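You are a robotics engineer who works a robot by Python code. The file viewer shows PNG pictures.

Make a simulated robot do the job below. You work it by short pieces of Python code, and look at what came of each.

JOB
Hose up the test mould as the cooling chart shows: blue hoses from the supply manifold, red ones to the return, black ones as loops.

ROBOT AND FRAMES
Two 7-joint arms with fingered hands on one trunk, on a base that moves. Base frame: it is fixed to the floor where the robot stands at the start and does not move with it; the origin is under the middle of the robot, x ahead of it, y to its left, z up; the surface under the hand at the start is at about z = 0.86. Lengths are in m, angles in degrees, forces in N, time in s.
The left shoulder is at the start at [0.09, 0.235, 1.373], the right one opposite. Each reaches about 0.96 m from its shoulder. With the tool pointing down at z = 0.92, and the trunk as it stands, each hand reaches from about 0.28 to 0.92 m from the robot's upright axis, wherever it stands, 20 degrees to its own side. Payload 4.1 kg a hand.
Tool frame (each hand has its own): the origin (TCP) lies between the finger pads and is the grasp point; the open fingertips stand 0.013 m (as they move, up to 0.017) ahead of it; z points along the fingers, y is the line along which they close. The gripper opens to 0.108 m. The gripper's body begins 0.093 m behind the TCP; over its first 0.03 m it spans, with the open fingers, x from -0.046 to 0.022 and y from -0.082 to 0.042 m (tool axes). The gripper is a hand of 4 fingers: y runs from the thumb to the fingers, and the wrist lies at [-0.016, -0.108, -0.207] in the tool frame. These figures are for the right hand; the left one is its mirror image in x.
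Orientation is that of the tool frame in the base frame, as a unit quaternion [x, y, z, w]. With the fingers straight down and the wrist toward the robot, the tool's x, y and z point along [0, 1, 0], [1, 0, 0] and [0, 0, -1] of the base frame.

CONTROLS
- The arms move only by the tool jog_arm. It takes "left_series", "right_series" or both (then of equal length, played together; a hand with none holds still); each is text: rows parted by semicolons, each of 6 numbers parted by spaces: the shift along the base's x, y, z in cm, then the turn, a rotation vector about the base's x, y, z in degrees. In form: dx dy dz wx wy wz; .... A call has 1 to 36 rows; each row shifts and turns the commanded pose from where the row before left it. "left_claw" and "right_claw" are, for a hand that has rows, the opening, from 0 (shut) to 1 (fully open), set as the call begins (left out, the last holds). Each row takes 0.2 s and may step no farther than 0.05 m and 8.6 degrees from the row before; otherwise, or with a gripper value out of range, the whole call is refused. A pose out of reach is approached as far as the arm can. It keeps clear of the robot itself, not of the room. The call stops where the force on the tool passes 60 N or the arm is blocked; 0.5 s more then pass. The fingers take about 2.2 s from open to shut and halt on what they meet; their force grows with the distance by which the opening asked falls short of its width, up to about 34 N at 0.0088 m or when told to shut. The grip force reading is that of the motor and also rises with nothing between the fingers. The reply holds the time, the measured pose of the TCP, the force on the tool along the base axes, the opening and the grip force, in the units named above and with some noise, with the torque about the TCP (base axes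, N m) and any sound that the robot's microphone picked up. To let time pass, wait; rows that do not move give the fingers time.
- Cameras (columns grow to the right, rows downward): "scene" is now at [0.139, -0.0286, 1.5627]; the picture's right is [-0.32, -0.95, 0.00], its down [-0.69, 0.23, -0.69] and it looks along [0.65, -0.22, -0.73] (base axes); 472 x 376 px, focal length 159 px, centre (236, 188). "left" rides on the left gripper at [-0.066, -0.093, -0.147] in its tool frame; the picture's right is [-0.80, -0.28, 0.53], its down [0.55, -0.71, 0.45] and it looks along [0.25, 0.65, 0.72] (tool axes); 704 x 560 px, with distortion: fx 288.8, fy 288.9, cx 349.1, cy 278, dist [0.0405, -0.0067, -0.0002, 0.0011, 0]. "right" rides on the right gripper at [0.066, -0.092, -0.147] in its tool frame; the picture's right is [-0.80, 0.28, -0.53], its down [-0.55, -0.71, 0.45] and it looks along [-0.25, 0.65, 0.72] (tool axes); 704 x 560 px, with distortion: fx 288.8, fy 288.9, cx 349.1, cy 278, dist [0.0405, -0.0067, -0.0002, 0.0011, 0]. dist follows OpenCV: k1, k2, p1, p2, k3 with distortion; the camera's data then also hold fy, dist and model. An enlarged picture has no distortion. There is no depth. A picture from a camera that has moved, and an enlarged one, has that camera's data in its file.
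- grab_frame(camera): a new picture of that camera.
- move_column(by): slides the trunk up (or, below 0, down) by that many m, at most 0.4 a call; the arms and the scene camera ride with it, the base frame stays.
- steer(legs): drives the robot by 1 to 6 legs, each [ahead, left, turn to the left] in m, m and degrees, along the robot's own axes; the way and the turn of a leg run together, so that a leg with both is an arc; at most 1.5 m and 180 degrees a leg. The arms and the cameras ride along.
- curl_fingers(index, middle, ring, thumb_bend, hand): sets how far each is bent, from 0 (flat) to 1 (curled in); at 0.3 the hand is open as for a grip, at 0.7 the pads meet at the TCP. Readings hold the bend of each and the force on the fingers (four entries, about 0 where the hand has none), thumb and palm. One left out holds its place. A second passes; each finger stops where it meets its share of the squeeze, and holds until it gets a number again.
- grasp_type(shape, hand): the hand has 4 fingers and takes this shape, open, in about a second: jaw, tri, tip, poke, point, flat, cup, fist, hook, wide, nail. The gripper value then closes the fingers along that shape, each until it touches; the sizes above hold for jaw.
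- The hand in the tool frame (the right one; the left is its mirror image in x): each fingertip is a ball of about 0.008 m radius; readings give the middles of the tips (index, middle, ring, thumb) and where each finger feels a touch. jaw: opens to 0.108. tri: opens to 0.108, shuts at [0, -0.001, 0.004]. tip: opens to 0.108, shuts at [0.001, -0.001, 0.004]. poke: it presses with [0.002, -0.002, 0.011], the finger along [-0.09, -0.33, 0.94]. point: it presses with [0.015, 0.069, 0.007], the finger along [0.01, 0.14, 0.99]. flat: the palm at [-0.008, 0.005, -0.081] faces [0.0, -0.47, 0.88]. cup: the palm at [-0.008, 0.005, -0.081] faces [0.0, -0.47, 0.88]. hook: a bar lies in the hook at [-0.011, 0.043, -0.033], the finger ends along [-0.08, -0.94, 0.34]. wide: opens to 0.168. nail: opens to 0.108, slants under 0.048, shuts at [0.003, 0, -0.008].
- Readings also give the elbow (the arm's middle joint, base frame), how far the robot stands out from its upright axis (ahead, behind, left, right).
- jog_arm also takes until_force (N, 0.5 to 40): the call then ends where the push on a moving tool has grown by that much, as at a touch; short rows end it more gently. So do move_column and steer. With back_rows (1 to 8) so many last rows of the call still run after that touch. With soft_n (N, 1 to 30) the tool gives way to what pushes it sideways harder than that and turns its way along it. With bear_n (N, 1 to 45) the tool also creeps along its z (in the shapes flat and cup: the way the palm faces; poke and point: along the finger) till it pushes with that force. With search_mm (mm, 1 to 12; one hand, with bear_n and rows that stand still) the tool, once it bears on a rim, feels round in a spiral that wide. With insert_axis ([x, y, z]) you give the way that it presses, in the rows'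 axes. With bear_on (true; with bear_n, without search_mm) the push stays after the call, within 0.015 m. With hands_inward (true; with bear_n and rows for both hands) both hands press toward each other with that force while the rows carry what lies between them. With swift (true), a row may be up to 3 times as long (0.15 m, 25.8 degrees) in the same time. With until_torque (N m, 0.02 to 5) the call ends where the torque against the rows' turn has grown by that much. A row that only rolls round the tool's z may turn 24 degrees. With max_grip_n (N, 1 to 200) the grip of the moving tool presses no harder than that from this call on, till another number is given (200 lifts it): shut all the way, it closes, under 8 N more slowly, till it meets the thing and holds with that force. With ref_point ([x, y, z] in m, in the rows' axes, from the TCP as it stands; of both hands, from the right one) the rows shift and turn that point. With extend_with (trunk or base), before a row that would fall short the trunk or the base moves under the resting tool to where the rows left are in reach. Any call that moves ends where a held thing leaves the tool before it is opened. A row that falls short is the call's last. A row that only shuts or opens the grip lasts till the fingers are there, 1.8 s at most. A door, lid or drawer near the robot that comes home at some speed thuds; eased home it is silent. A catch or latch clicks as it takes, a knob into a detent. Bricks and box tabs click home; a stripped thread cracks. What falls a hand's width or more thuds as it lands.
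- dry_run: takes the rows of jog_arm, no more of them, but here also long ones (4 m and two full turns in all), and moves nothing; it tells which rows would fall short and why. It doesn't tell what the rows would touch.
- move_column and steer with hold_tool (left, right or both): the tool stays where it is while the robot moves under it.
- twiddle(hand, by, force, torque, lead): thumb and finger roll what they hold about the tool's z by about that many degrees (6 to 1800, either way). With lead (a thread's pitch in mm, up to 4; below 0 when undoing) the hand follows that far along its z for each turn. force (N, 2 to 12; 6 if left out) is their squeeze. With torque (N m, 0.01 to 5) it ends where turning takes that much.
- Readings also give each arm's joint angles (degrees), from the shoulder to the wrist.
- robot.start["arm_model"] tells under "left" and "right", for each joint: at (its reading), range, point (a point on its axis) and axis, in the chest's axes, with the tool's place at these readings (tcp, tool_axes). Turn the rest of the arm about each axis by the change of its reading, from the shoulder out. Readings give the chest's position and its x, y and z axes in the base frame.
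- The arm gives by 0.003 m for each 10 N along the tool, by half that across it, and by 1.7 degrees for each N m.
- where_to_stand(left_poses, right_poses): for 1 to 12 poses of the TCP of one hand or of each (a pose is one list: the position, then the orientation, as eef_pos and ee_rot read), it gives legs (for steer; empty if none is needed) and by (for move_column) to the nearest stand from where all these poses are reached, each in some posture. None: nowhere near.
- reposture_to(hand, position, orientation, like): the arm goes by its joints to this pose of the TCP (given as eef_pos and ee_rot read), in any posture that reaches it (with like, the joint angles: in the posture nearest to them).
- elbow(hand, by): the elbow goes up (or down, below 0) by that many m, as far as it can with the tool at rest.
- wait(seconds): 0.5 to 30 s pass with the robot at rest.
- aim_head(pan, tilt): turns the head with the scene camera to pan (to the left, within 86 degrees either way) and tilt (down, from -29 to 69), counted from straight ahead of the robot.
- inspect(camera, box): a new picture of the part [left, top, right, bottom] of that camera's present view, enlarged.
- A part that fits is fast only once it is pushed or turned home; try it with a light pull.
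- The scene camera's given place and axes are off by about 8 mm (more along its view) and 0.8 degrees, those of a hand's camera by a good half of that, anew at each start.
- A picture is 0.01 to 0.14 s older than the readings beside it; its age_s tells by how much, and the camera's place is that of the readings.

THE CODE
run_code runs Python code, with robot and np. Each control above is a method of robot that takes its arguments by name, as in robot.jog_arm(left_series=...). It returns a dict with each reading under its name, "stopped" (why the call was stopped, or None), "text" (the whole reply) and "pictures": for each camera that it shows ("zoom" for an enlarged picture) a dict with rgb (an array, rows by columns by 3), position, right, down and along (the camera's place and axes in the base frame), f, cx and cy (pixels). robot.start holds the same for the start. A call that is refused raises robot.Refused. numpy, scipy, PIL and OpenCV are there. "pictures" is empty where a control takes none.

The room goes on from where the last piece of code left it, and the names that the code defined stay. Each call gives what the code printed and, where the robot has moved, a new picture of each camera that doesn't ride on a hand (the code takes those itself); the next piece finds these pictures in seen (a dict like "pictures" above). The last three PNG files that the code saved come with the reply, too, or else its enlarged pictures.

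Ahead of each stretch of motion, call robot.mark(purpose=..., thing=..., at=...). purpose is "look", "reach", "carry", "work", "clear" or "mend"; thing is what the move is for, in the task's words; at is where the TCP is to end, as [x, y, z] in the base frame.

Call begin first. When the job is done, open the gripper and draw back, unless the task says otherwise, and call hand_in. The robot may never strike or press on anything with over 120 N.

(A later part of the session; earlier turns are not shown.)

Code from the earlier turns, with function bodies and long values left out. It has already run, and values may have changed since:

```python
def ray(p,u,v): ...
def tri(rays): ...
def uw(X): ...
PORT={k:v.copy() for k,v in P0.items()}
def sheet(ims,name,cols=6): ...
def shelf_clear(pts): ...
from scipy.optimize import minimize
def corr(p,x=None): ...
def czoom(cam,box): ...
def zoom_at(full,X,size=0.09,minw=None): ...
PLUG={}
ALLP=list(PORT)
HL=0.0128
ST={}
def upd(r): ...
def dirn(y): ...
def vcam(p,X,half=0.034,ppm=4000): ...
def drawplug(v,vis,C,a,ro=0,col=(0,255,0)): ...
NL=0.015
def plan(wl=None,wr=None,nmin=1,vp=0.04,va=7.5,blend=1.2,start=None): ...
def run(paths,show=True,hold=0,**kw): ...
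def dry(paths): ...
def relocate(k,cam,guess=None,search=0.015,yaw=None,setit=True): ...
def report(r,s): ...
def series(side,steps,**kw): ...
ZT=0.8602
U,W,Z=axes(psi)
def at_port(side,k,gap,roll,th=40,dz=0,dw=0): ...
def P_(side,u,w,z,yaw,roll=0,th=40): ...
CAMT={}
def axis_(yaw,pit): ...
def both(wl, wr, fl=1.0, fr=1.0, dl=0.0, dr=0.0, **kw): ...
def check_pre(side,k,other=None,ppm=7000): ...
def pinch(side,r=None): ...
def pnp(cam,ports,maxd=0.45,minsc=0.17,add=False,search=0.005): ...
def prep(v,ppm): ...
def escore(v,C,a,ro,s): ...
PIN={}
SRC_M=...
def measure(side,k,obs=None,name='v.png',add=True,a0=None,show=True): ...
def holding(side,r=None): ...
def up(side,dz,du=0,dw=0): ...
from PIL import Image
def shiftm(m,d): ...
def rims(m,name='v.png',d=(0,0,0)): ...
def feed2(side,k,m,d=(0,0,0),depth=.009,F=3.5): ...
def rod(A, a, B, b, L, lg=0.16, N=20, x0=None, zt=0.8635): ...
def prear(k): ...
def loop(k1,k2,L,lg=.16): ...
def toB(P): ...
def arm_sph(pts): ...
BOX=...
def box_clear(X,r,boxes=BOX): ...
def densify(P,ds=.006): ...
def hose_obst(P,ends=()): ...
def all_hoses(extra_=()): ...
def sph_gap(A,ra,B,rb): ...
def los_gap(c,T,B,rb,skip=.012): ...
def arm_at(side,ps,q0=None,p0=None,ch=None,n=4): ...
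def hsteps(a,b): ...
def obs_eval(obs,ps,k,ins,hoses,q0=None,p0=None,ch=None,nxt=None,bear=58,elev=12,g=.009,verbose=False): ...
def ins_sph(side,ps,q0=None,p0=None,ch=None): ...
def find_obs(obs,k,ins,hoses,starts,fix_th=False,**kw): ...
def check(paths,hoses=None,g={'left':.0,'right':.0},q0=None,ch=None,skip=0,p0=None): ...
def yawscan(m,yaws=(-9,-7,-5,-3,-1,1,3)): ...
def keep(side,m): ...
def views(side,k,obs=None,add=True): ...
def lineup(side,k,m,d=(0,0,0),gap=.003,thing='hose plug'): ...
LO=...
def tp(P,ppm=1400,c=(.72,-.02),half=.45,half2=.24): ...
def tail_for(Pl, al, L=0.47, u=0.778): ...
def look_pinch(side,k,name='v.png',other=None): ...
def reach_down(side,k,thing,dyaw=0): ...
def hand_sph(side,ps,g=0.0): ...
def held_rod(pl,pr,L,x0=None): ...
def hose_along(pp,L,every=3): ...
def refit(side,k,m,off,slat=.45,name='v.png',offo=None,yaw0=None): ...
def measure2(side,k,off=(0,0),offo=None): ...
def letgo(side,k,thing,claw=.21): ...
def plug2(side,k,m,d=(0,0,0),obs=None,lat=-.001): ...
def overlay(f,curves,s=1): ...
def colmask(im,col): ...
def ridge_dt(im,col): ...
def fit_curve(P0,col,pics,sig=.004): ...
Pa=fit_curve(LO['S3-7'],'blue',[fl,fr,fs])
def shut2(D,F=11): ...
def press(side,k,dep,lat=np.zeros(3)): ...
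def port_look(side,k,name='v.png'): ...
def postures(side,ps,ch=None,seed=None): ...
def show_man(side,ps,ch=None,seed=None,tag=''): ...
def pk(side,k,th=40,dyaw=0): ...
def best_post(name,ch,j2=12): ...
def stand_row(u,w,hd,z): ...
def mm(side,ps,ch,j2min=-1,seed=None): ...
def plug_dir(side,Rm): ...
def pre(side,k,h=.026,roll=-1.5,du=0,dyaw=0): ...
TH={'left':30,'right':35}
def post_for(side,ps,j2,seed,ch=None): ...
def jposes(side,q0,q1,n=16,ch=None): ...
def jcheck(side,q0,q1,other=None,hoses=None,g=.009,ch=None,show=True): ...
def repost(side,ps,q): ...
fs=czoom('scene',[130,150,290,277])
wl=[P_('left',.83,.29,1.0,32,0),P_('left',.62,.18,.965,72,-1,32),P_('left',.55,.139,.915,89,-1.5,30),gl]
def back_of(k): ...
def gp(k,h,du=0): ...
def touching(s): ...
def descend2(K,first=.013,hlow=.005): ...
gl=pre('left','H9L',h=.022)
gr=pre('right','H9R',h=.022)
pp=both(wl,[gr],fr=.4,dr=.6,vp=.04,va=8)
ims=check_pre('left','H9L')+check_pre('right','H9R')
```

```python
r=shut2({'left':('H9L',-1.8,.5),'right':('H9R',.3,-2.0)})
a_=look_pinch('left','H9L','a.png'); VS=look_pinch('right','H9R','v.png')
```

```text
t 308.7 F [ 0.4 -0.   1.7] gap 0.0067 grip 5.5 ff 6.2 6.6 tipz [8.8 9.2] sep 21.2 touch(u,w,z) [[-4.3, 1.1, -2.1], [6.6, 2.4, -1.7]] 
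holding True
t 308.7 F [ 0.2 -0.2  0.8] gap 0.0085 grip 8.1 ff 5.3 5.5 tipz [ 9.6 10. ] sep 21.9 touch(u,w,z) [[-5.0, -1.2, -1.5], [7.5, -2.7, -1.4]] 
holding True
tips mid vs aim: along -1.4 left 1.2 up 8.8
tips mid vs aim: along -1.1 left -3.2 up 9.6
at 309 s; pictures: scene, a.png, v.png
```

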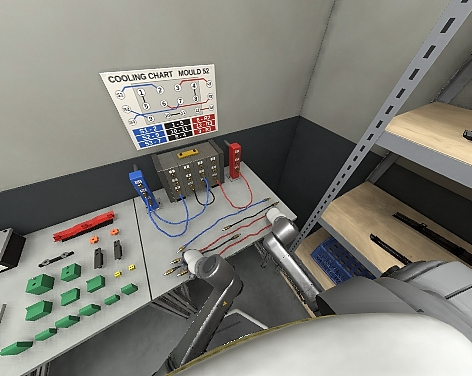

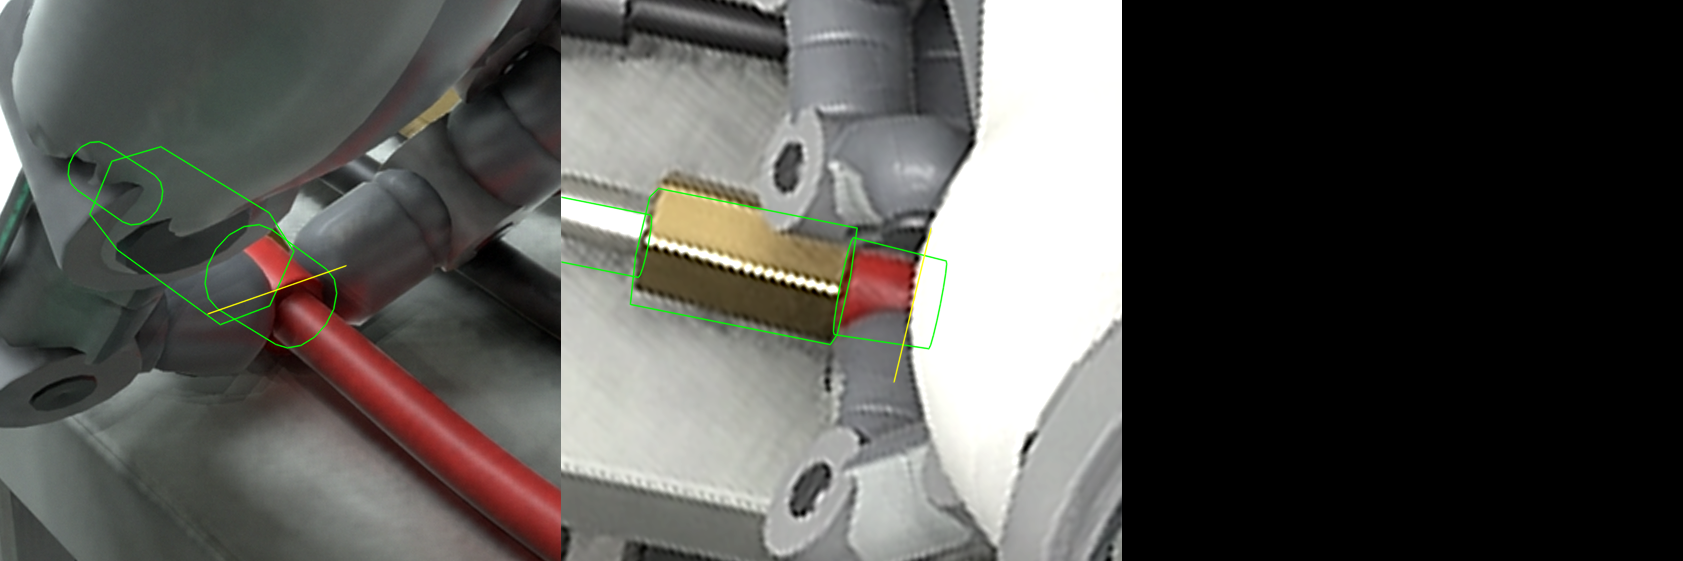

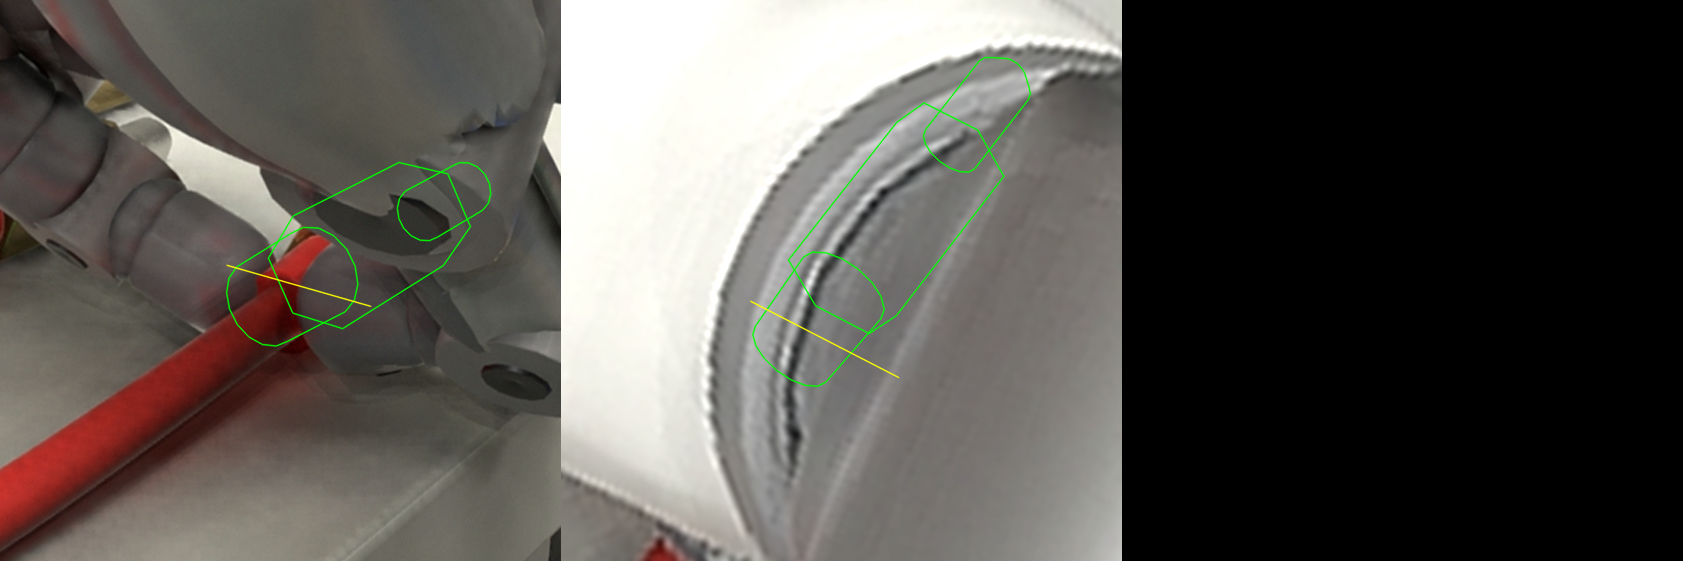

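```python
HOLD={'left':'p','right':'p'}
g6=at_port('left','6',.008,-3,th=TH['left'],dz=.002); gR2=at_port('right','R2',.008,3,th=TH['right'],dz=.002)
ins=ins_sph('left',g6,q0=[35,20,-60,80,10,-45,-10.],p0=g6); print('left hand at 6: hoses %.3f box %.3f'%(sph_gap(*hand_sph('left',at_port('left','6',-.015,-3,th=30),.0),*all_hoses()),box_clear(*[x[:-2] for x in hand_sph('left',at_port('left','6',-.018,-3,th=30))])))
pm=P_('right',.84,-.21,1.03,-5,-5,42); qm=post_for('right',pm,17,[40,17,0,85,50,-80,-100.]); print(np.round(qm))
Hh=held_rod(g6,pm,.47)
oR=find_obs('right','6',ins,all_hoses([hose_obst(Hh[2:-4])]),[(.84,-.21,1.03,-5,-5,42),(.84,-.2,1.0,-5,0,35)],elev=11,bear=54,q0=qm,p0=pm,nxt=gR2)
```

```text
left hand at 6: hoses 0.016 box 0.011
[ 31.  17.   2.  91.  59. -79. -93.]
[  0.842  -0.186   1.029  -5.817 -11.512  44.745]
cost 3.6 px 21 bear 50 elev 11 D 0.34 | box 0.022 hose 0.061 other 0.069 shelf 0.120 los 0.016 0.030 | err 0.000 marg 37 steps 4.0 q [ 29  14   4  92  61 -75 -94]
[  0.87   -0.233   0.987 -15.278   1.729  40.26 ]
cost 2.8 px 55 bear 55 elev 10 D 0.34 | box 0.022 hose 0.046 other 0.105 shelf 0.124 los 0.013 0.026 | err 0.000 marg 38 steps 3.8 q [ 33  15  -1  83  45 -71 -89]
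at 309 s; pictures: none, as the robot has not moved
```

```python
BOX[0]=((.9125,-.30,.86),(1.1,.11,1.10))
oR=find_obs('right','6',ins,all_hoses([hose_obst(Hh[2:-4])]),[(.84,-.235,.995,-15,0,40)],elev=11,bear=54,q0=qm,p0=pm,nxt=gR2)
qo=post_for('right',oR,14,qm)
wl=[up('left',.025,dw=-.006),P_('left',.60,.09,.99,72,0,32),P_('left',.74,.02,1.05,32,-1,32),P_('left',.83,-.014,1.015,4,-3,30),g6]
mR=P_('right',.65,-.285,1.01,-62,0,36)
wr=[up('right',.025,dw=.006),P_('right',.58,-.30,.97,-80,-1,35),mR]
pp=both(wl[:3],wr,vp=.028,va=6); Q=check(pp); hose_along(pp,.47,4)
pl_mid=pp['left'][-1]; J=jcheck('right',Q['right'],qo,other=ins_sph('left',pl_mid,q0=Q['left'],p0=pl_mid),g=0)
hose_along({'left':[pl_mid]*17,'right':[j[0] for j in J]},.47,4)
p2=plan(wl=wl[3:],vp=.025,va=6,start={'left':pl_mid}); check(p2,q0={'left':Q['left'],'right':qo},p0={'right':oR})
```

```text
[  0.842  -0.21    0.995 -12.932  -4.45   37.373]
cost 3.4 px 22 bear 50 elev 10 D 0.35 | box 0.022 hose 0.050 other 0.085 shelf 0.122 los 0.016 0.029 | err 0.000 marg 37 steps 3.4 q [ 30  14   1  89  51 -75 -87]
14 rows {'l box': (0.05, 13), 'l tab': (0.013, 0), 'l -err': (-0.0, 14), 'l marg': (8.089, 5), 'l hose': (0.1, 1), 'r box': (0.22, 14), 'r tab': (0.013, 0), 'r -err': (-0.0, 14), 'r marg': (17.202, 9), 'r hose': (0.111, 1), 'shelf': (0.058, 14), 'arms': (0.133, 5)}
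{'left': [28, 3, -43, 110, -9, -89, -6], 'right': [5, 29, -17, 126, 7, -75, -19]}
0 span 0.458 mid [ 0.593 -0.092  0.863] minz 0.863 box 0.213 hoses 0.119 hands 0.040 0.037
4 span 0.417 mid [ 0.627 -0.098  0.863] minz 0.863 box 0.244 hoses 0.093 hands 0.040 0.040
8 span 0.370 mid [ 0.534 -0.093  0.888] minz 0.886 box 0.282 hoses 0.151 hands 0.040 0.040
12 span 0.328 mid [ 0.561 -0.088  0.932] minz 0.930 box 0.211 hoses 0.120 hands 0.040 0.040
14 span 0.318 mid [ 0.572 -0.086  0.943] minz 0.941 box 0.191 hoses 0.117 hands 0.040 0.040
q [  5  29 -17 126   7 -75 -19] -> [ 30  14   1  89  51 -76 -87] box 0.022 hose 0.044 other 0.132 shelf 0.058 [16 11 16  0]
   pinch path [[0.65, -0.285, 1.01], [0.674, -0.289, 1.001], [0.698, -0.289, 0.993], [0.722, -0.286, 0.987], [0.747, -0.279, 0.984], [0.771, -0.267, 0.982], [0.795, -0.252, 0.983], [0.819, -0.233, 0.987], [0.842, -0.21, 0.995]]
0 span 0.318 mid [ 0.572 -0.086  0.943] minz 0.941 box 0.191 hoses 0.117 hands 0.040 0.040
4 span 0.314 mid [ 0.587 -0.101  0.942] minz 0.937 box 0.191 hoses 0.113 hands 0.040 0.041
8 span 0.304 mid [ 0.602 -0.113  0.942] minz 0.936 box 0.183 hoses 0.089 hands 0.040 0.041
12 span 0.284 mid [ 0.618 -0.122  0.941] minz 0.935 box 0.137 hoses 0.076 hands 0.041 0.041
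16 span 0.256 mid [ 0.642 -0.128  0.939] minz 0.934 box 0.092 hoses 0.061 hands 0.041 0.040
16 span 0.256 mid [ 0.642 -0.128  0.939] minz 0.934 box 0.092 hoses 0.061 hands 0.041 0.040
8 rows {'l box': (0.008, 8), 'l tab': (0.141, 8), 'l -err': (-0.0, 8), 'l marg': (25.557, 0), 'l hose': (0.022, 8), 'arms': (0.085, 8)}
{'left': [39, 13, -38, 89, 33, -60, -37]}
at 309 s; pictures: none, as the robot has not moved
```

```python
pp=both(wl,wr,fr=.8,vp=.028,va=6); Q=check(pp); hose_along(pp,.47,5)
J=jcheck('right',Q['right'],qo,other=ins,g=0,show=False); hose_along({'left':[g6]*17,'right':[j[0] for j in J]},.47,8)
robot.mark(purpose='carry',thing='red hose to port 6 and R2',at=[float(x) for x in g6[0]])
r=run(pp); report(r,'left'); report(r,'right')
if holding('left') and holding('right') and not r['stopped']:
    robot.mark(purpose='carry',thing='red hose, right plug toward R2',at=[float(x) for x in oR[0]])
    r=repost('right',oR,qo); report(r,'left'); report(r,'right')
```

```text
20 rows {'l box': (0.008, 20), 'l tab': (0.013, 0), 'l -err': (-0.0, 20), 'l marg': (8.066, 5), 'l hose': (0.022, 20), 'r box': (0.22, 16), 'r tab': (0.013, 0), 'r -err': (-0.0, 20), 'r marg': (17.195, 11), 'r hose': (0.111, 1), 'shelf': (0.058, 16), 'arms': (0.133, 6)}
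{'left': [39, 13, -38, 89, 33, -60, -37], 'right': [5, 29, -17, 126, 7, -75, -19]}
0 span 0.458 mid [ 0.593 -0.092  0.863] minz 0.863 box 0.213 hoses 0.119 hands 0.040 0.037
5 span 0.408 mid [ 0.625 -0.098  0.863] minz 0.862 box 0.257 hoses 0.095 hands 0.040 0.040
10 span 0.356 mid [ 0.543 -0.088  0.906] minz 0.904 box 0.245 hoses 0.132 hands 0.040 0.040
15 span 0.318 mid [ 0.592 -0.081  0.941] minz 0.940 box 0.156 hoses 0.089 hands 0.040 0.041
20 span 0.336 mid [ 0.645 -0.077  0.937] minz 0.937 box 0.080 hoses 0.028 hands 0.041 0.042
20 span 0.336 mid [ 0.645 -0.077  0.937] minz 0.937 box 0.080 hoses 0.028 hands 0.041 0.042
q [  5  29 -17 126   7 -75 -19] -> [ 30  14   1  89  51 -76 -87] box 0.022 hose 0.044 other 0.085 shelf 0.058 [16 11 16  0]
0 span 0.336 mid [ 0.645 -0.077  0.937] minz 0.937 box 0.080 hoses 0.028 hands 0.041 0.042
8 span 0.283 mid [ 0.661 -0.09   0.923] minz 0.923 box 0.080 hoses 0.025 hands 0.041 0.042
16 span 0.194 mid [ 0.682 -0.097  0.914] minz 0.914 box 0.080 hoses 0.021 hands 0.041 0.040
16 span 0.194 mid [ 0.682 -0.097  0.914] minz 0.914 box 0.080 hoses 0.021 hands 0.041 0.040
t 313.2 stopped None ["left joints allow a turn about the tool's z of: [200.0, -60.0]", "right joints allow a turn about the tool's z of: [60.0, -260.0]"]
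  left uwz [ 0.8602 -0.0176  0.9906] F [ 0.7  0.3 -0.4] gap 0.0036 grip 4.4 q [ 44  21 -49  91  35 -54 -26] elb [0.577 0.384 1.118]
  right uwz [ 0.654  -0.2908  1.0044] F [-0.9 -0.5 -0.3] gap 0.0054 grip 5.2 q [  4  29 -17 127   7 -75 -19] elb [ 0.206 -0.296  1.028]
t 313.2 F [ 0.7  0.3 -0.4] gap 0.0036 grip 4.4 ff 7.4 7.5 tipz [135.2 136.2] sep 21.8 touch(u,w,z) [[0.8, 5.2, -0.9], [3.1, -6.3, -2.0]] 
t 313.2 F [-0.9 -0.5 -0.3] gap 0.0054 grip 5.2 ff 3.4 3.7 tipz [148.1 150.7] sep 22.9 touch(u,w,z) [[-5.5, -2.8, -0.4], [7.2, 1.0, -2.0]] 
t 315.1 stopped None []
  right uwz [ 0.8495 -0.2109  0.9894] F [-0.6 -0.6 -0.8] gap 0.0045 grip 5.2 q [ 29  16  -1  91  52 -75 -85] elb [ 0.384 -0.234  1.059]
t 315.1 F [-0.2  1.  -0.1] gap 0.0034 grip 5.4 ff 5.2 5.5 tipz [137.8 137.4] sep 21.0 touch(u,w,z) [[2.5, 4.9, -0.9], [2.3, -6.7, -0.4]] 
t 315.1 F [-0.6 -0.6 -0.8] gap 0.0045 grip 5.2 ff 5.7 5.6 tipz [133.3 134.5] sep 21.3 touch(u,w,z) [[0.4, -5.2, -1.6], [3.5, 5.4, -2.2]]
at 315 s; pictures: scene
```

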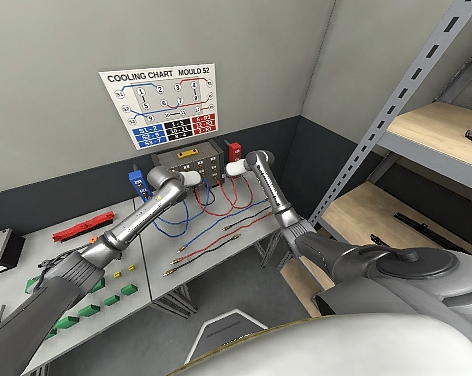

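```python
exec(SRC_M.replace('t=np.radians(40)','t=np.radians(TH[side])').replace('C0+a_*.012','C0+a_*.005').replace('size=.11','size=.12').replace('sg=np.array([1.5,.6,1.5,3.,6.])','sg=np.array([1.5,.6,1.5,3.,6.]); x00=np.array([1.,LAT[side],-2.5,1.5,0])').replace('((x[:5]/sg)**2)','(((x[:5]-x00)/sg)**2)').replace('nm(np.array(st,float),1.2','nm(np.array(st,float)+np.r_[x00,0],1.2'))
m=measure('left','6',show=False); rims(m)
```

```text
ports ['1', '2', '5', 'R1', 'R2'] 0.6 ['2', '6', 'R1', 'R2'] 0.3 | in hand [ 0.7 -1.2 -4.2  3.2  5.2] score 45 | tip-port [-9.5 -2.7  1.7] yaw -2.6 pitch 5.2 | pinch vs reading [-2.6 -1.7 -2.8]
at 315 s; pictures: v.png
```

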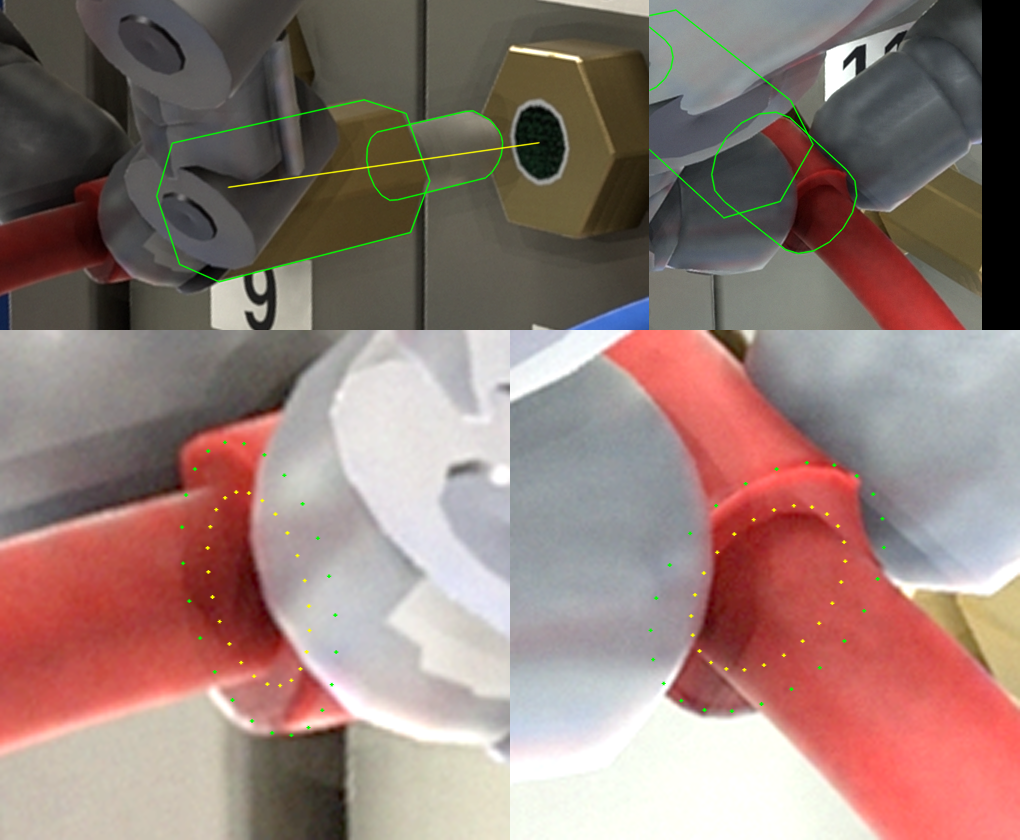

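```python
m2=refit('left','6',m,(-2,3),offo=-17,name='a.png'); yawscan(m2,(-7,-5,-3,-1,1))
keep('left',m2); r=lineup('left','6',m2,thing='red hose plug'); m=measure2('left','6')
```

```text
fit in hand [ 0.3 -1.5 -4.2  4.7  5.4] score 46 | tip-port [-10.   -3.7   1.9] yaw -4.0 pitch 5.5
[(-7, np.float64(45.5)), (-5, np.float64(45.2)), (-3, np.float64(46.3)), (-1, np.float64(45.4)), (1, np.float64(42.2))]
t 316.5 F [ 0.1  0.7 -0.3] gap 0.0034 grip 4.7 ff 5.2 5.5 tipz [139.9 139.4] sep 21.0 touch(u,w,z) [[2.4, 4.6, -1.9], [2.2, -5.6, -1.3]] 
ports ['1', '2', '5', 'R1', 'R2'] 0.4 ['2', '6', 'R1', 'R2'] 0.3 | pinch vs reading [-2.5 -2.1 -1.3]
slide (np.float64(0.0), np.float64(0.0))
fit in hand [ 0.3 -1.6 -4.6  4.6  5.9] score 42 | tip-port [-3.  -0.2  0.7] yaw -0.2 pitch 0.5
at 317 s; pictures: scene, a.png, v.png
```

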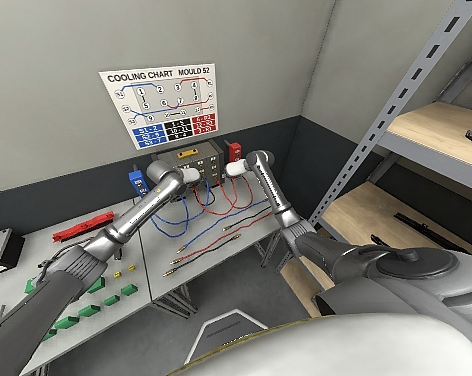

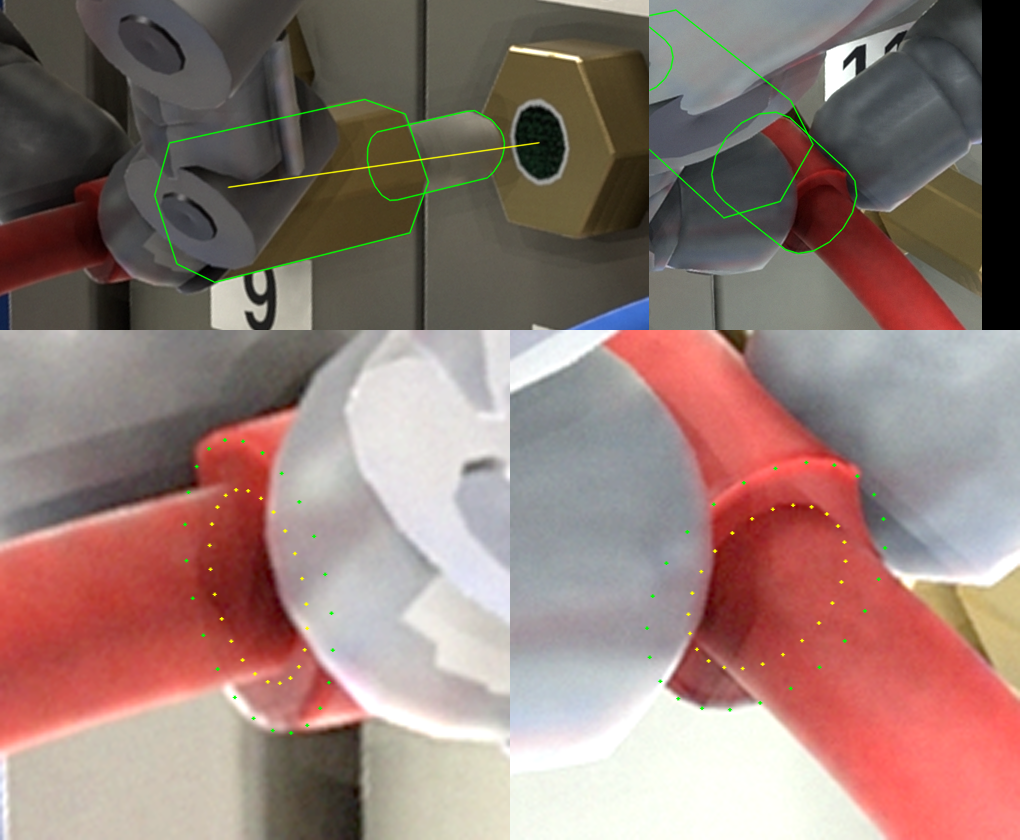

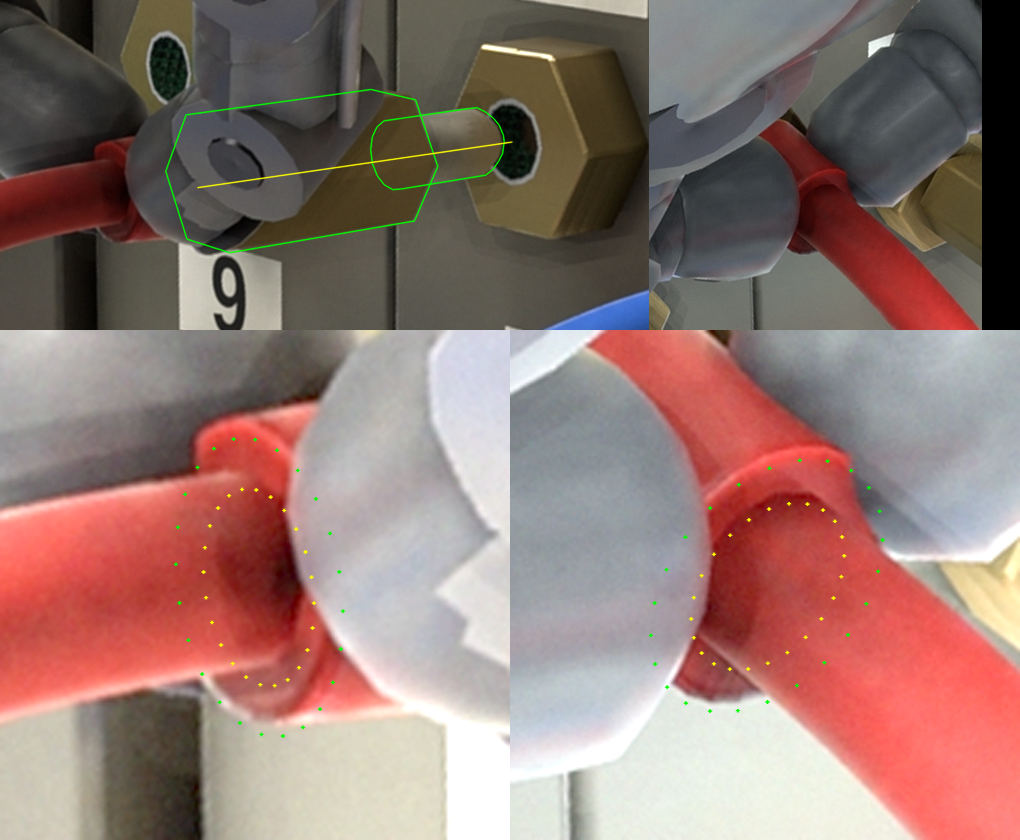

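```python
ok=plug2('left','6',m,(0,0,0),lat=.0003); print(ok)
```

```text
t 318.5 F [ 0.6  0.3 -0.2] gap 0.003 grip 8.6 ff 7.0 7.8 tipz [138.9 138.4] sep 21.0 touch(u,w,z) [[0.9, 4.1, -1.9], [3.9, -5.6, -2.3]] stopped in row 7 (left hand): the force on the tool changed by as much as was asked; the commanded pose now lies on the row's line, as far along as the tool got
depth mm 5.6 []
t 321.4 F [-24.4   5.1   0.2] gap 0.0034 grip 24.8 ff 21.7 40.1 tipz [137.  137.7] sep 20.5 touch(u,w,z) [[3.6, 4.0, -1.6], [5.8, -5.1, -3.8]] 
['heard: snap'] pinch-port [-31.   -0.8   3.9]
t 323.1 F [ 7.4 -0.4 -0.1] gap 0.0001 grip 25.2 ff 21.7 21.7 tipz [138.  139.5] sep 21.5 touch(u,w,z) [[4.4, 4.7, -2.7], [5.0, -6.3, -3.5]] 
[] moved back 1.5 pinch-port [-32.5   1.2   5.5]
True
at 323 s; pictures: scene, v.png
```

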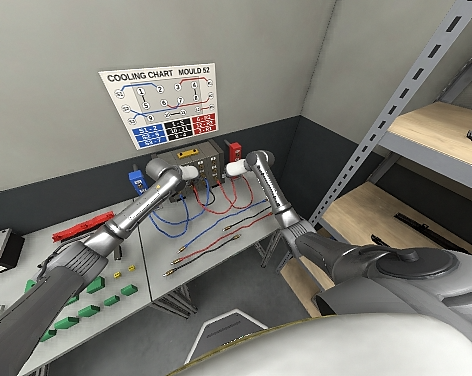

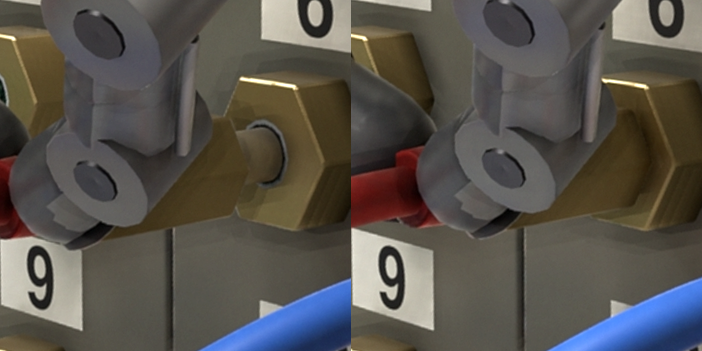

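```python
HOLD={'left':False,'right':'p'}
gR2=at_port('right','R2',.008,0,th=TH['right'],dz=.002); ins=ins_sph('right',gR2); q_,e_,pts_=arm_at('right',gR2); print(np.round(q_),shelf_clear(pts_))
Hh=held_rod('6',gR2,.47); hz=all_hoses([hose_obst(Hh[:-3],('6',))])
oL=find_obs('left','R2',ins,hz,[(.87,-.10,1.04,10,-5,55),(.86,-.09,1.05,0,-15,55),(.87,-.12,.99,15,0,40)],elev=8,bear=53)
```

```text
[  40.   27.    0.   69.   68.  -83. -106.] 0.05260178363321319
[  0.876  -0.147   1.018   6.694 -16.37   45.491]
cost 1.7 px 38 bear 53 elev 9 D 0.31 | box 0.026 hose 0.013 other 0.052 shelf 1.000 los 0.050 0.053 | err 0.000 marg 22 steps 3.4 q [ 42  -1 -45  69  -4 -34 -11]
[ 0.877 -0.149  1.011  4.58  -8.398 49.186]
cost 1.7 px 22 bear 53 elev 9 D 0.30 | box 0.025 hose 0.012 other 0.043 shelf 1.000 los 0.050 0.053 | err 0.000 marg 23 steps 3.4 q [ 46   0 -50  67  -3 -38 -13]
[ 0.879 -0.13   1.021  9.336 -3.671 48.656]
cost 2.0 px 41 bear 52 elev 12 D 0.31 | box 0.022 hose 0.012 other 0.062 shelf 1.000 los 0.051 0.054 | err 0.000 marg 25 steps 3.3 q [ 48   2 -52  70  -3 -47  -9]
at 323 s; pictures: none, as the robot has not moved
```

```python
oL=P_('left',.876,-.145,1.022,6.7,-15,46)
letgo('left','6','red hose plug')
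wl=[up('left',.035,du=-.008),P_('left',.868,-.08,1.04,4,-9,38),oL]; wr=[P_('right',.846,-.27,1.0,-4,-2,36),gR2]
pp=both(wl,wr,fl=1,fr=.65,dr=.05,vp=.022,va=6); Q=check(pp,all_hoses([hose_obst(Hh[:10],('6',))]),g={'left':.009,'right':0},skip=3); dry(pp)
robot.mark(purpose='carry',thing='red hose plug to R2',at=[float(x) for x in gR2[0]])
r=run(pp,hold=2); report(r,'right')
if holding('right'): m=measure('right','R2',show=False); rims(m)
```

```text
t 324.4 F [ 0.4  0.2 -0.2] gap 0.0236 grip 0.1 ff 0.0 0.0 tipz [140.7 140.2] sep 38.4 touch(u,w,z) [None, None] 
10 rows {'l box': (0.006, 0), 'l tab': (0.146, 0), 'l -err': (-0.0, 10), 'l marg': (22.628, 10), 'r box': (0.008, 7), 'r tab': (0.138, 10), 'r -err': (-0.0, 10), 'r marg': (32.124, 7), 'shelf': (0.053, 7), 'arms': (0.054, 10), 'l hose': (0.012, 9), 'r hose': (0.041, 7)}
{'left': [43, 0, -46, 69, -4, -35, -11], 'right': [40, 26, 0, 69, 67, -83, -106]}
['every row is in reach']
t 327.5 stopped None ["left joints allow a turn about the tool's z of: [100.0, -10.0]", "right joints allow a turn about the tool's z of: [100.0, -220.0]"]
  left uwz [ 0.8836 -0.146   1.0166] F [ 0.6  0.1 -0.8] gap 0.0235 grip 0.0 q [ 43   0 -46  71  -4 -36 -11] elb [0.529 0.252 1.09 ]
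  right uwz [ 0.8603 -0.3009  0.9899] F [-0.6 -0.4  0.5] gap 0.0045 grip 4.3 q [  39   27    0   70   68  -83 -105] elb [ 0.427 -0.298  1.128]
t 327.5 F [ 0.1 -0.2 -0.2] gap 0.0045 grip 4.3 ff 4.6 4.5 tipz [133.7 136.2] sep 21.3 touch(u,w,z) [[0.8, -5.1, -0.6], [2.3, 5.3, -2.2]] 
ports ['R1'] 0.2 ['3', '8', 'R1', 'R2'] 0.4 | in hand [-1.2 -0.4 -4.2  1.4 -1. ] score 55 | tip-port [-9.4  3.  -3.4] yaw 1.5 pitch -0.8 | pinch vs reading [-0.6  3.4  0.2]
at 328 s; pictures: scene, v.png
```

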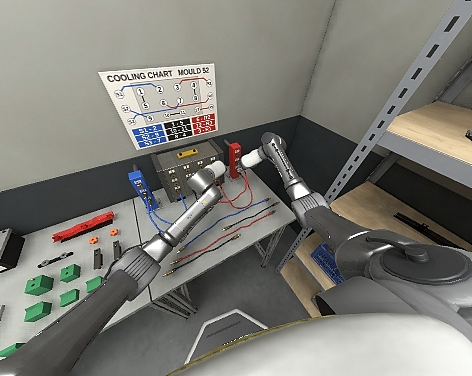

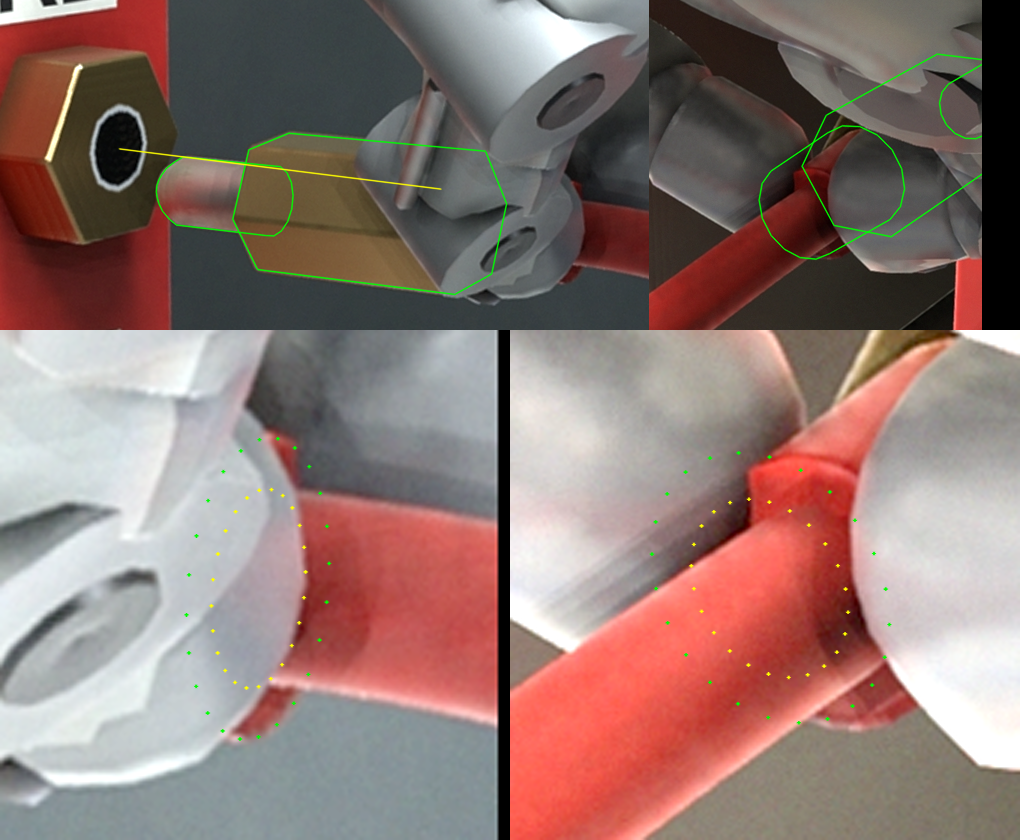

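```python
m2=refit('right','R2',m,(60,5),offo=0,name='a.png'); yawscan(m2,(-3,-1,1,3,5))
keep('right',m2); r=lineup('right','R2',m2,thing='red hose plug'); m=measure2('right','R2')
```

```text
fit in hand [-0.1 -2.2 -4.7  2.2 -0.7] score 56 | tip-port [-8.3  1.9 -3.7] yaw 2.3 pitch -0.6
[(-3, np.float64(49.9)), (-1, np.float64(52.2)), (1, np.float64(56.1)), (3, np.float64(56.4)), (5, np.float64(54.9))]
t 328.6 F [ 0.4  0.2 -0.1] gap 0.0045 grip 5.5 ff 4.7 4.5 tipz [137.8 140.4] sep 21.3 touch(u,w,z) [[0.7, -5.4, -1.0], [2.6, 5.4, -3.1]] 
ports ['R1'] 0.1 ['3', '8', 'R1', 'R2'] 0.6 | pinch vs reading [-1.1  2.1 -1.2]
slide (np.float64(-0.5), np.float64(0.0))
fit in hand [ 0.1 -1.9 -4.8  2.2 -0.6] score 51 | tip-port [-1.5 -0.5 -0.5] yaw -0.0 pitch -0.0
at 329 s; pictures: scene, a.png, v.png
```

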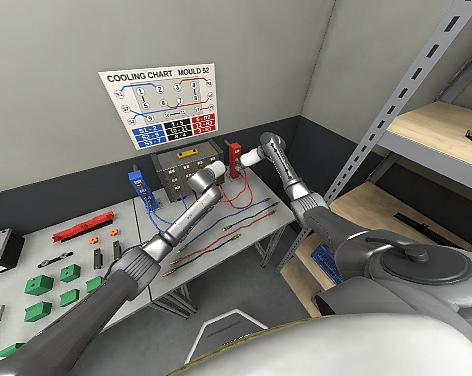

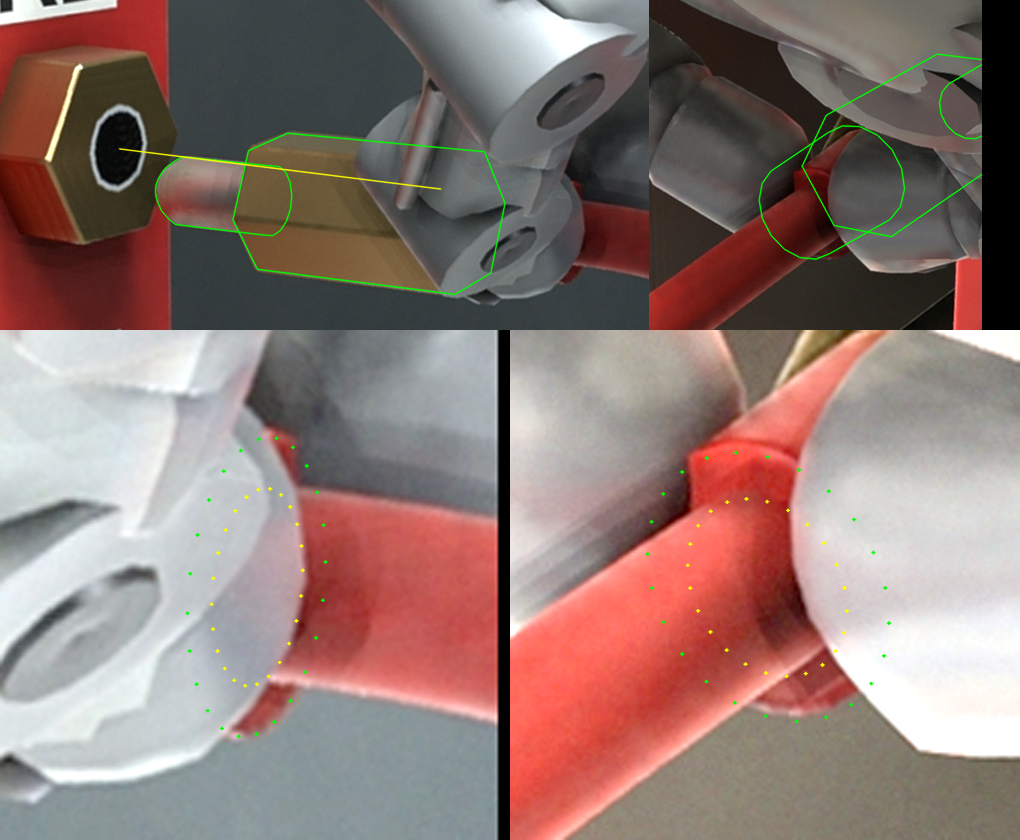

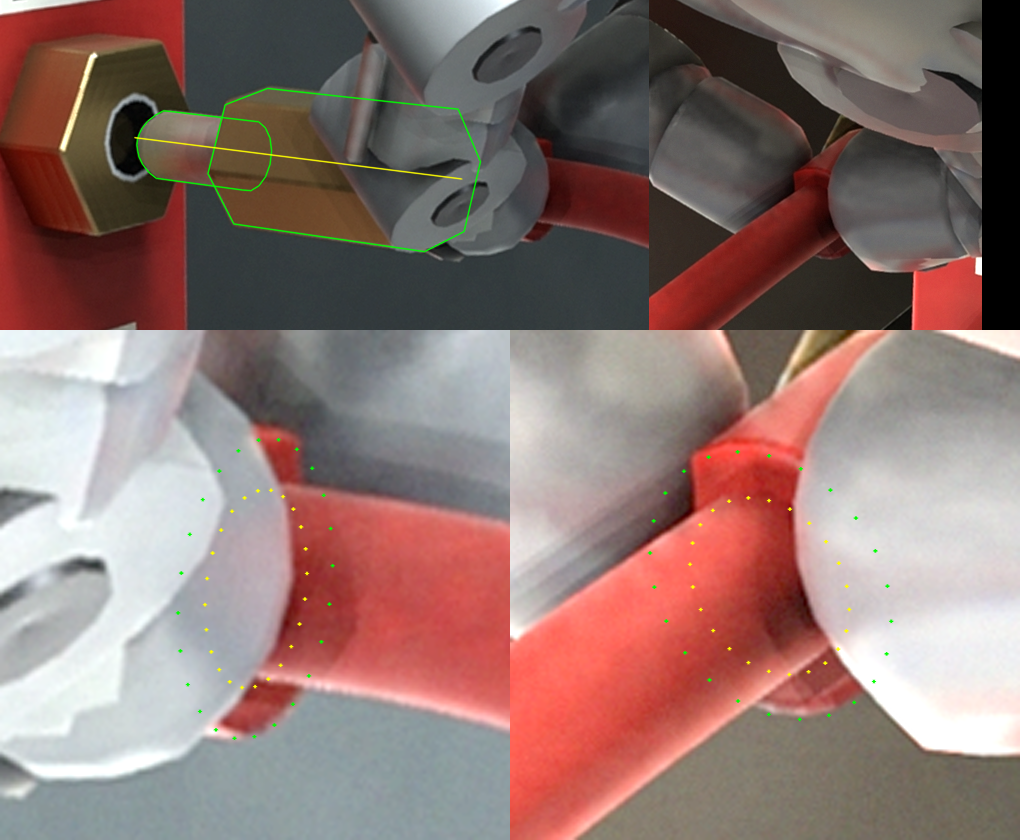

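```python
ok=plug2('right','R2',m,(0,0,0),lat=.0003); print(ok)
```

```text
t 330.8 F [-2.  -0.7  0. ] gap 0.0038 grip 8.6 ff 7.2 7.3 tipz [137.7 140.3] sep 21.3 touch(u,w,z) [[2.5, -4.9, -1.7], [4.0, 6.4, -3.2]] stopped in row 7 (right hand): the force on the tool changed by as much as was asked; the commanded pose now lies on the row's line, as far along as the tool got
depth mm 6.1 []
t 333.0 F [-0.  -0.6  0.3] gap 0.0 grip 16.3 ff 0.1 0.0 tipz [139.5 142.6] sep 11.4 touch(u,w,z) [None, None] stopped in row 8 (right hand): the held thing left the tool; the commanded pose is now the measured one
[] pinch-port [-30.6  -1.6   7.5]
False
at 333 s; pictures: scene, v.png
```

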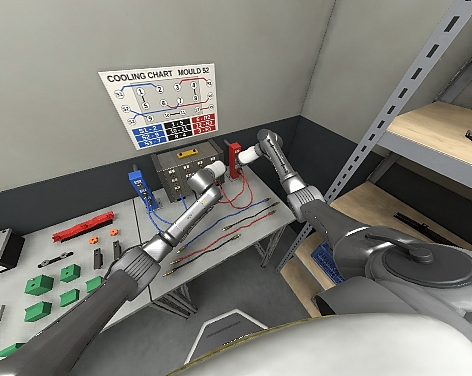

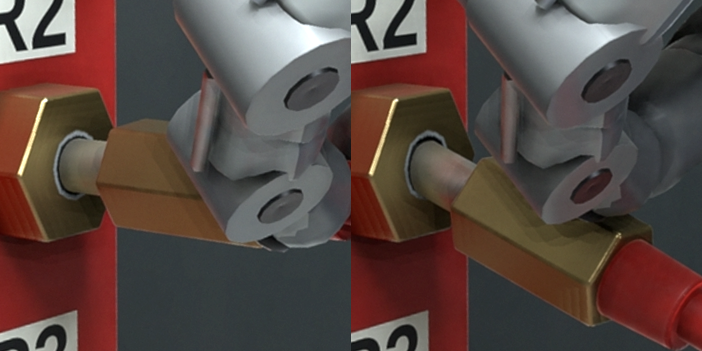

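```python
def fit_free(side,k,C0,yaw,pit,name='v.png',n=500):
    obs='left' if side=='right' else 'right'
    fb,xb,pb,eb=pnp(obs,ALLP); fo,xo,po,eo=pnp(side,ALLP); ppm=9000
    v=vcam(corr(zoom_at(fb,C0,size=.13),xb),C0,.04,ppm); prep(v,ppm); v2=vcam(corr(zoom_at(fo,C0,size=.13),xo),C0,.04,ppm); prep(v2,ppm)
    return v,v2
C0=PORT['R2']-U*.022-Z*.009
v,v2=fit_free('right','R2',C0,0,20)
Image.fromarray(np.hstack([np.clip(x['rgb']*1.5,0,255).astype(np.uint8) for x in (v,v2)])).save('v.png')
```

```text
at 333 s; pictures: v.png
```

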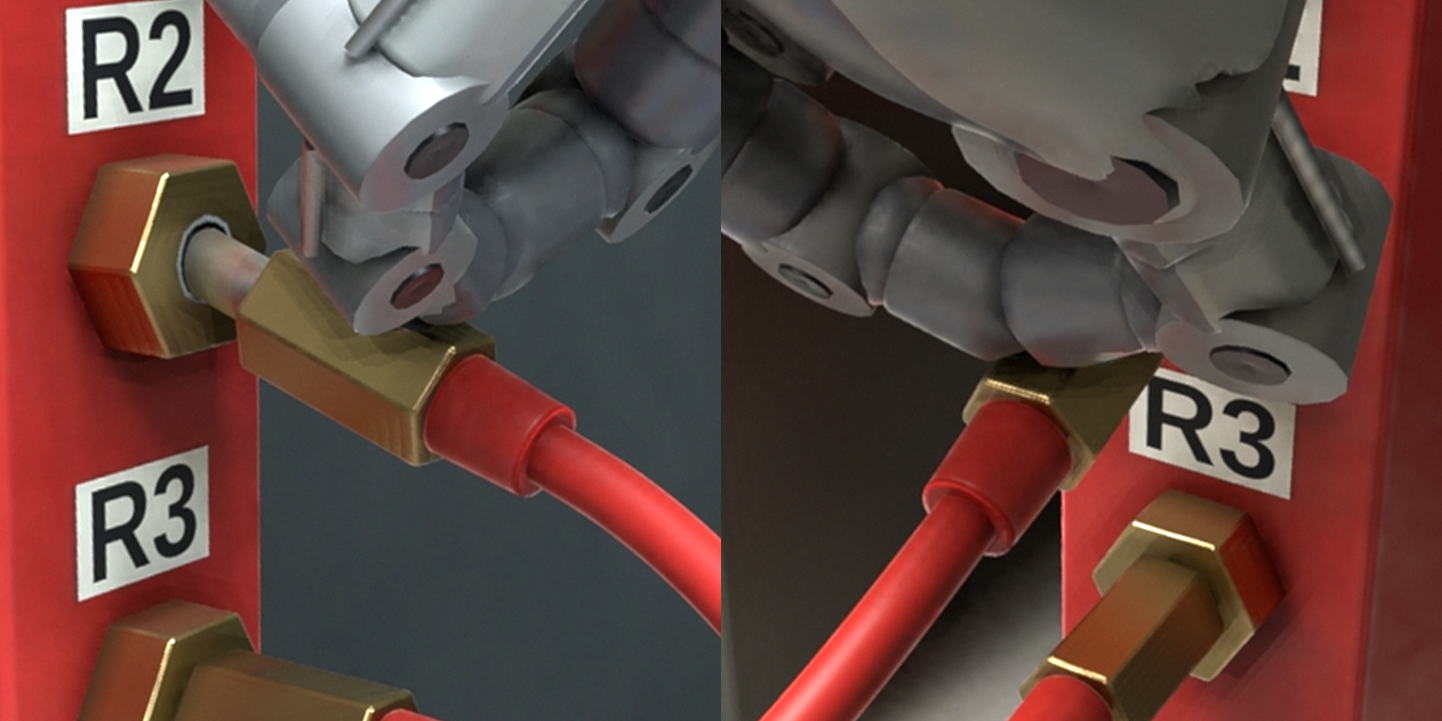

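```python
Xr,e=tri([ray(v,546,452),ray(v2,249,516)]); Xh,e2=tri([ray(v,456,394),ray(v2,309,424)]); print(np.round(uw(Xr-PORT['R2'])*1000,1),np.round(np.array(e)*1000,2),np.round(uw(Xh-PORT['R2'])*1000,1),np.round(np.array(e2)*1000,2))
def psx(x): a=axis_(x[3],x[4]); return Xr+x[:3]/1000+a*(HL+.012),a,x[5]*4
def cst(x):
    C,a,ro=psx(x); T=C+a*(HL+NL-.003); d=uw(T-PORT['R2'])*1000
    return -escore(v,C,a,ro,.3)-escore(v2,C,a,ro,.3)*.5+.5*((x[:3]/.4)**2).sum()+.5*(d[1]/.7)**2
best=min((minimize(cst,np.array([0,0,0,0,23,r0]),method='Nelder-Mead',options=dict(initial_simplex=np.vstack([[0,0,0,0,23,r0],np.array([0,0,0,0,23,r0])+np.diag([.4,.4,.4,2,2,2])]),maxfev=500)) for r0 in (0,7)),key=lambda o:o.fun)
Cp,ap,rop=psx(best.x); print(np.round(best.x,1),'tip-port',np.round(uw(Cp+ap*(HL+NL)-PORT['R2'])*1000,1))
ims=[]
for vv in (v,v2):
    vis=np.clip(vv['rgb']*1.5,0,255).astype(np.uint8); drawplug(vv,vis,Cp,ap,rop); ims.append(vis)
Image.fromarray(np.hstack(ims)).save('v.png')
def vis_pinch(side):
    fo,xo,po,eo=pnp(side,ALLP); own=corr(fo,xo); Mo=np.stack([own['right'],own['down'],own['along']],1); Rm=Mo@CAMT[side][1].T; return own['position']+Mo@PIN[side],Rm
Pn,Rm=vis_pinch('right'); print(np.round(uw(Pn-PORT['R2'])*1000,1),np.round(uw(pinch('right')-PORT['R2'])*1000,1))
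```

```text
[-45.8  -1.1 -16.3] [0.06 0.06] [-34.1  -1.  -11.3] [0.21 0.21]
[ 0.2  0.1 -0.1  0.3 18.9  0.6] tip-port [ 4.2 -0.7  0.6]
[-31.2   0.6   6.2] [-30.6  -1.6   7.5]
at 333 s; pictures: v.png
```

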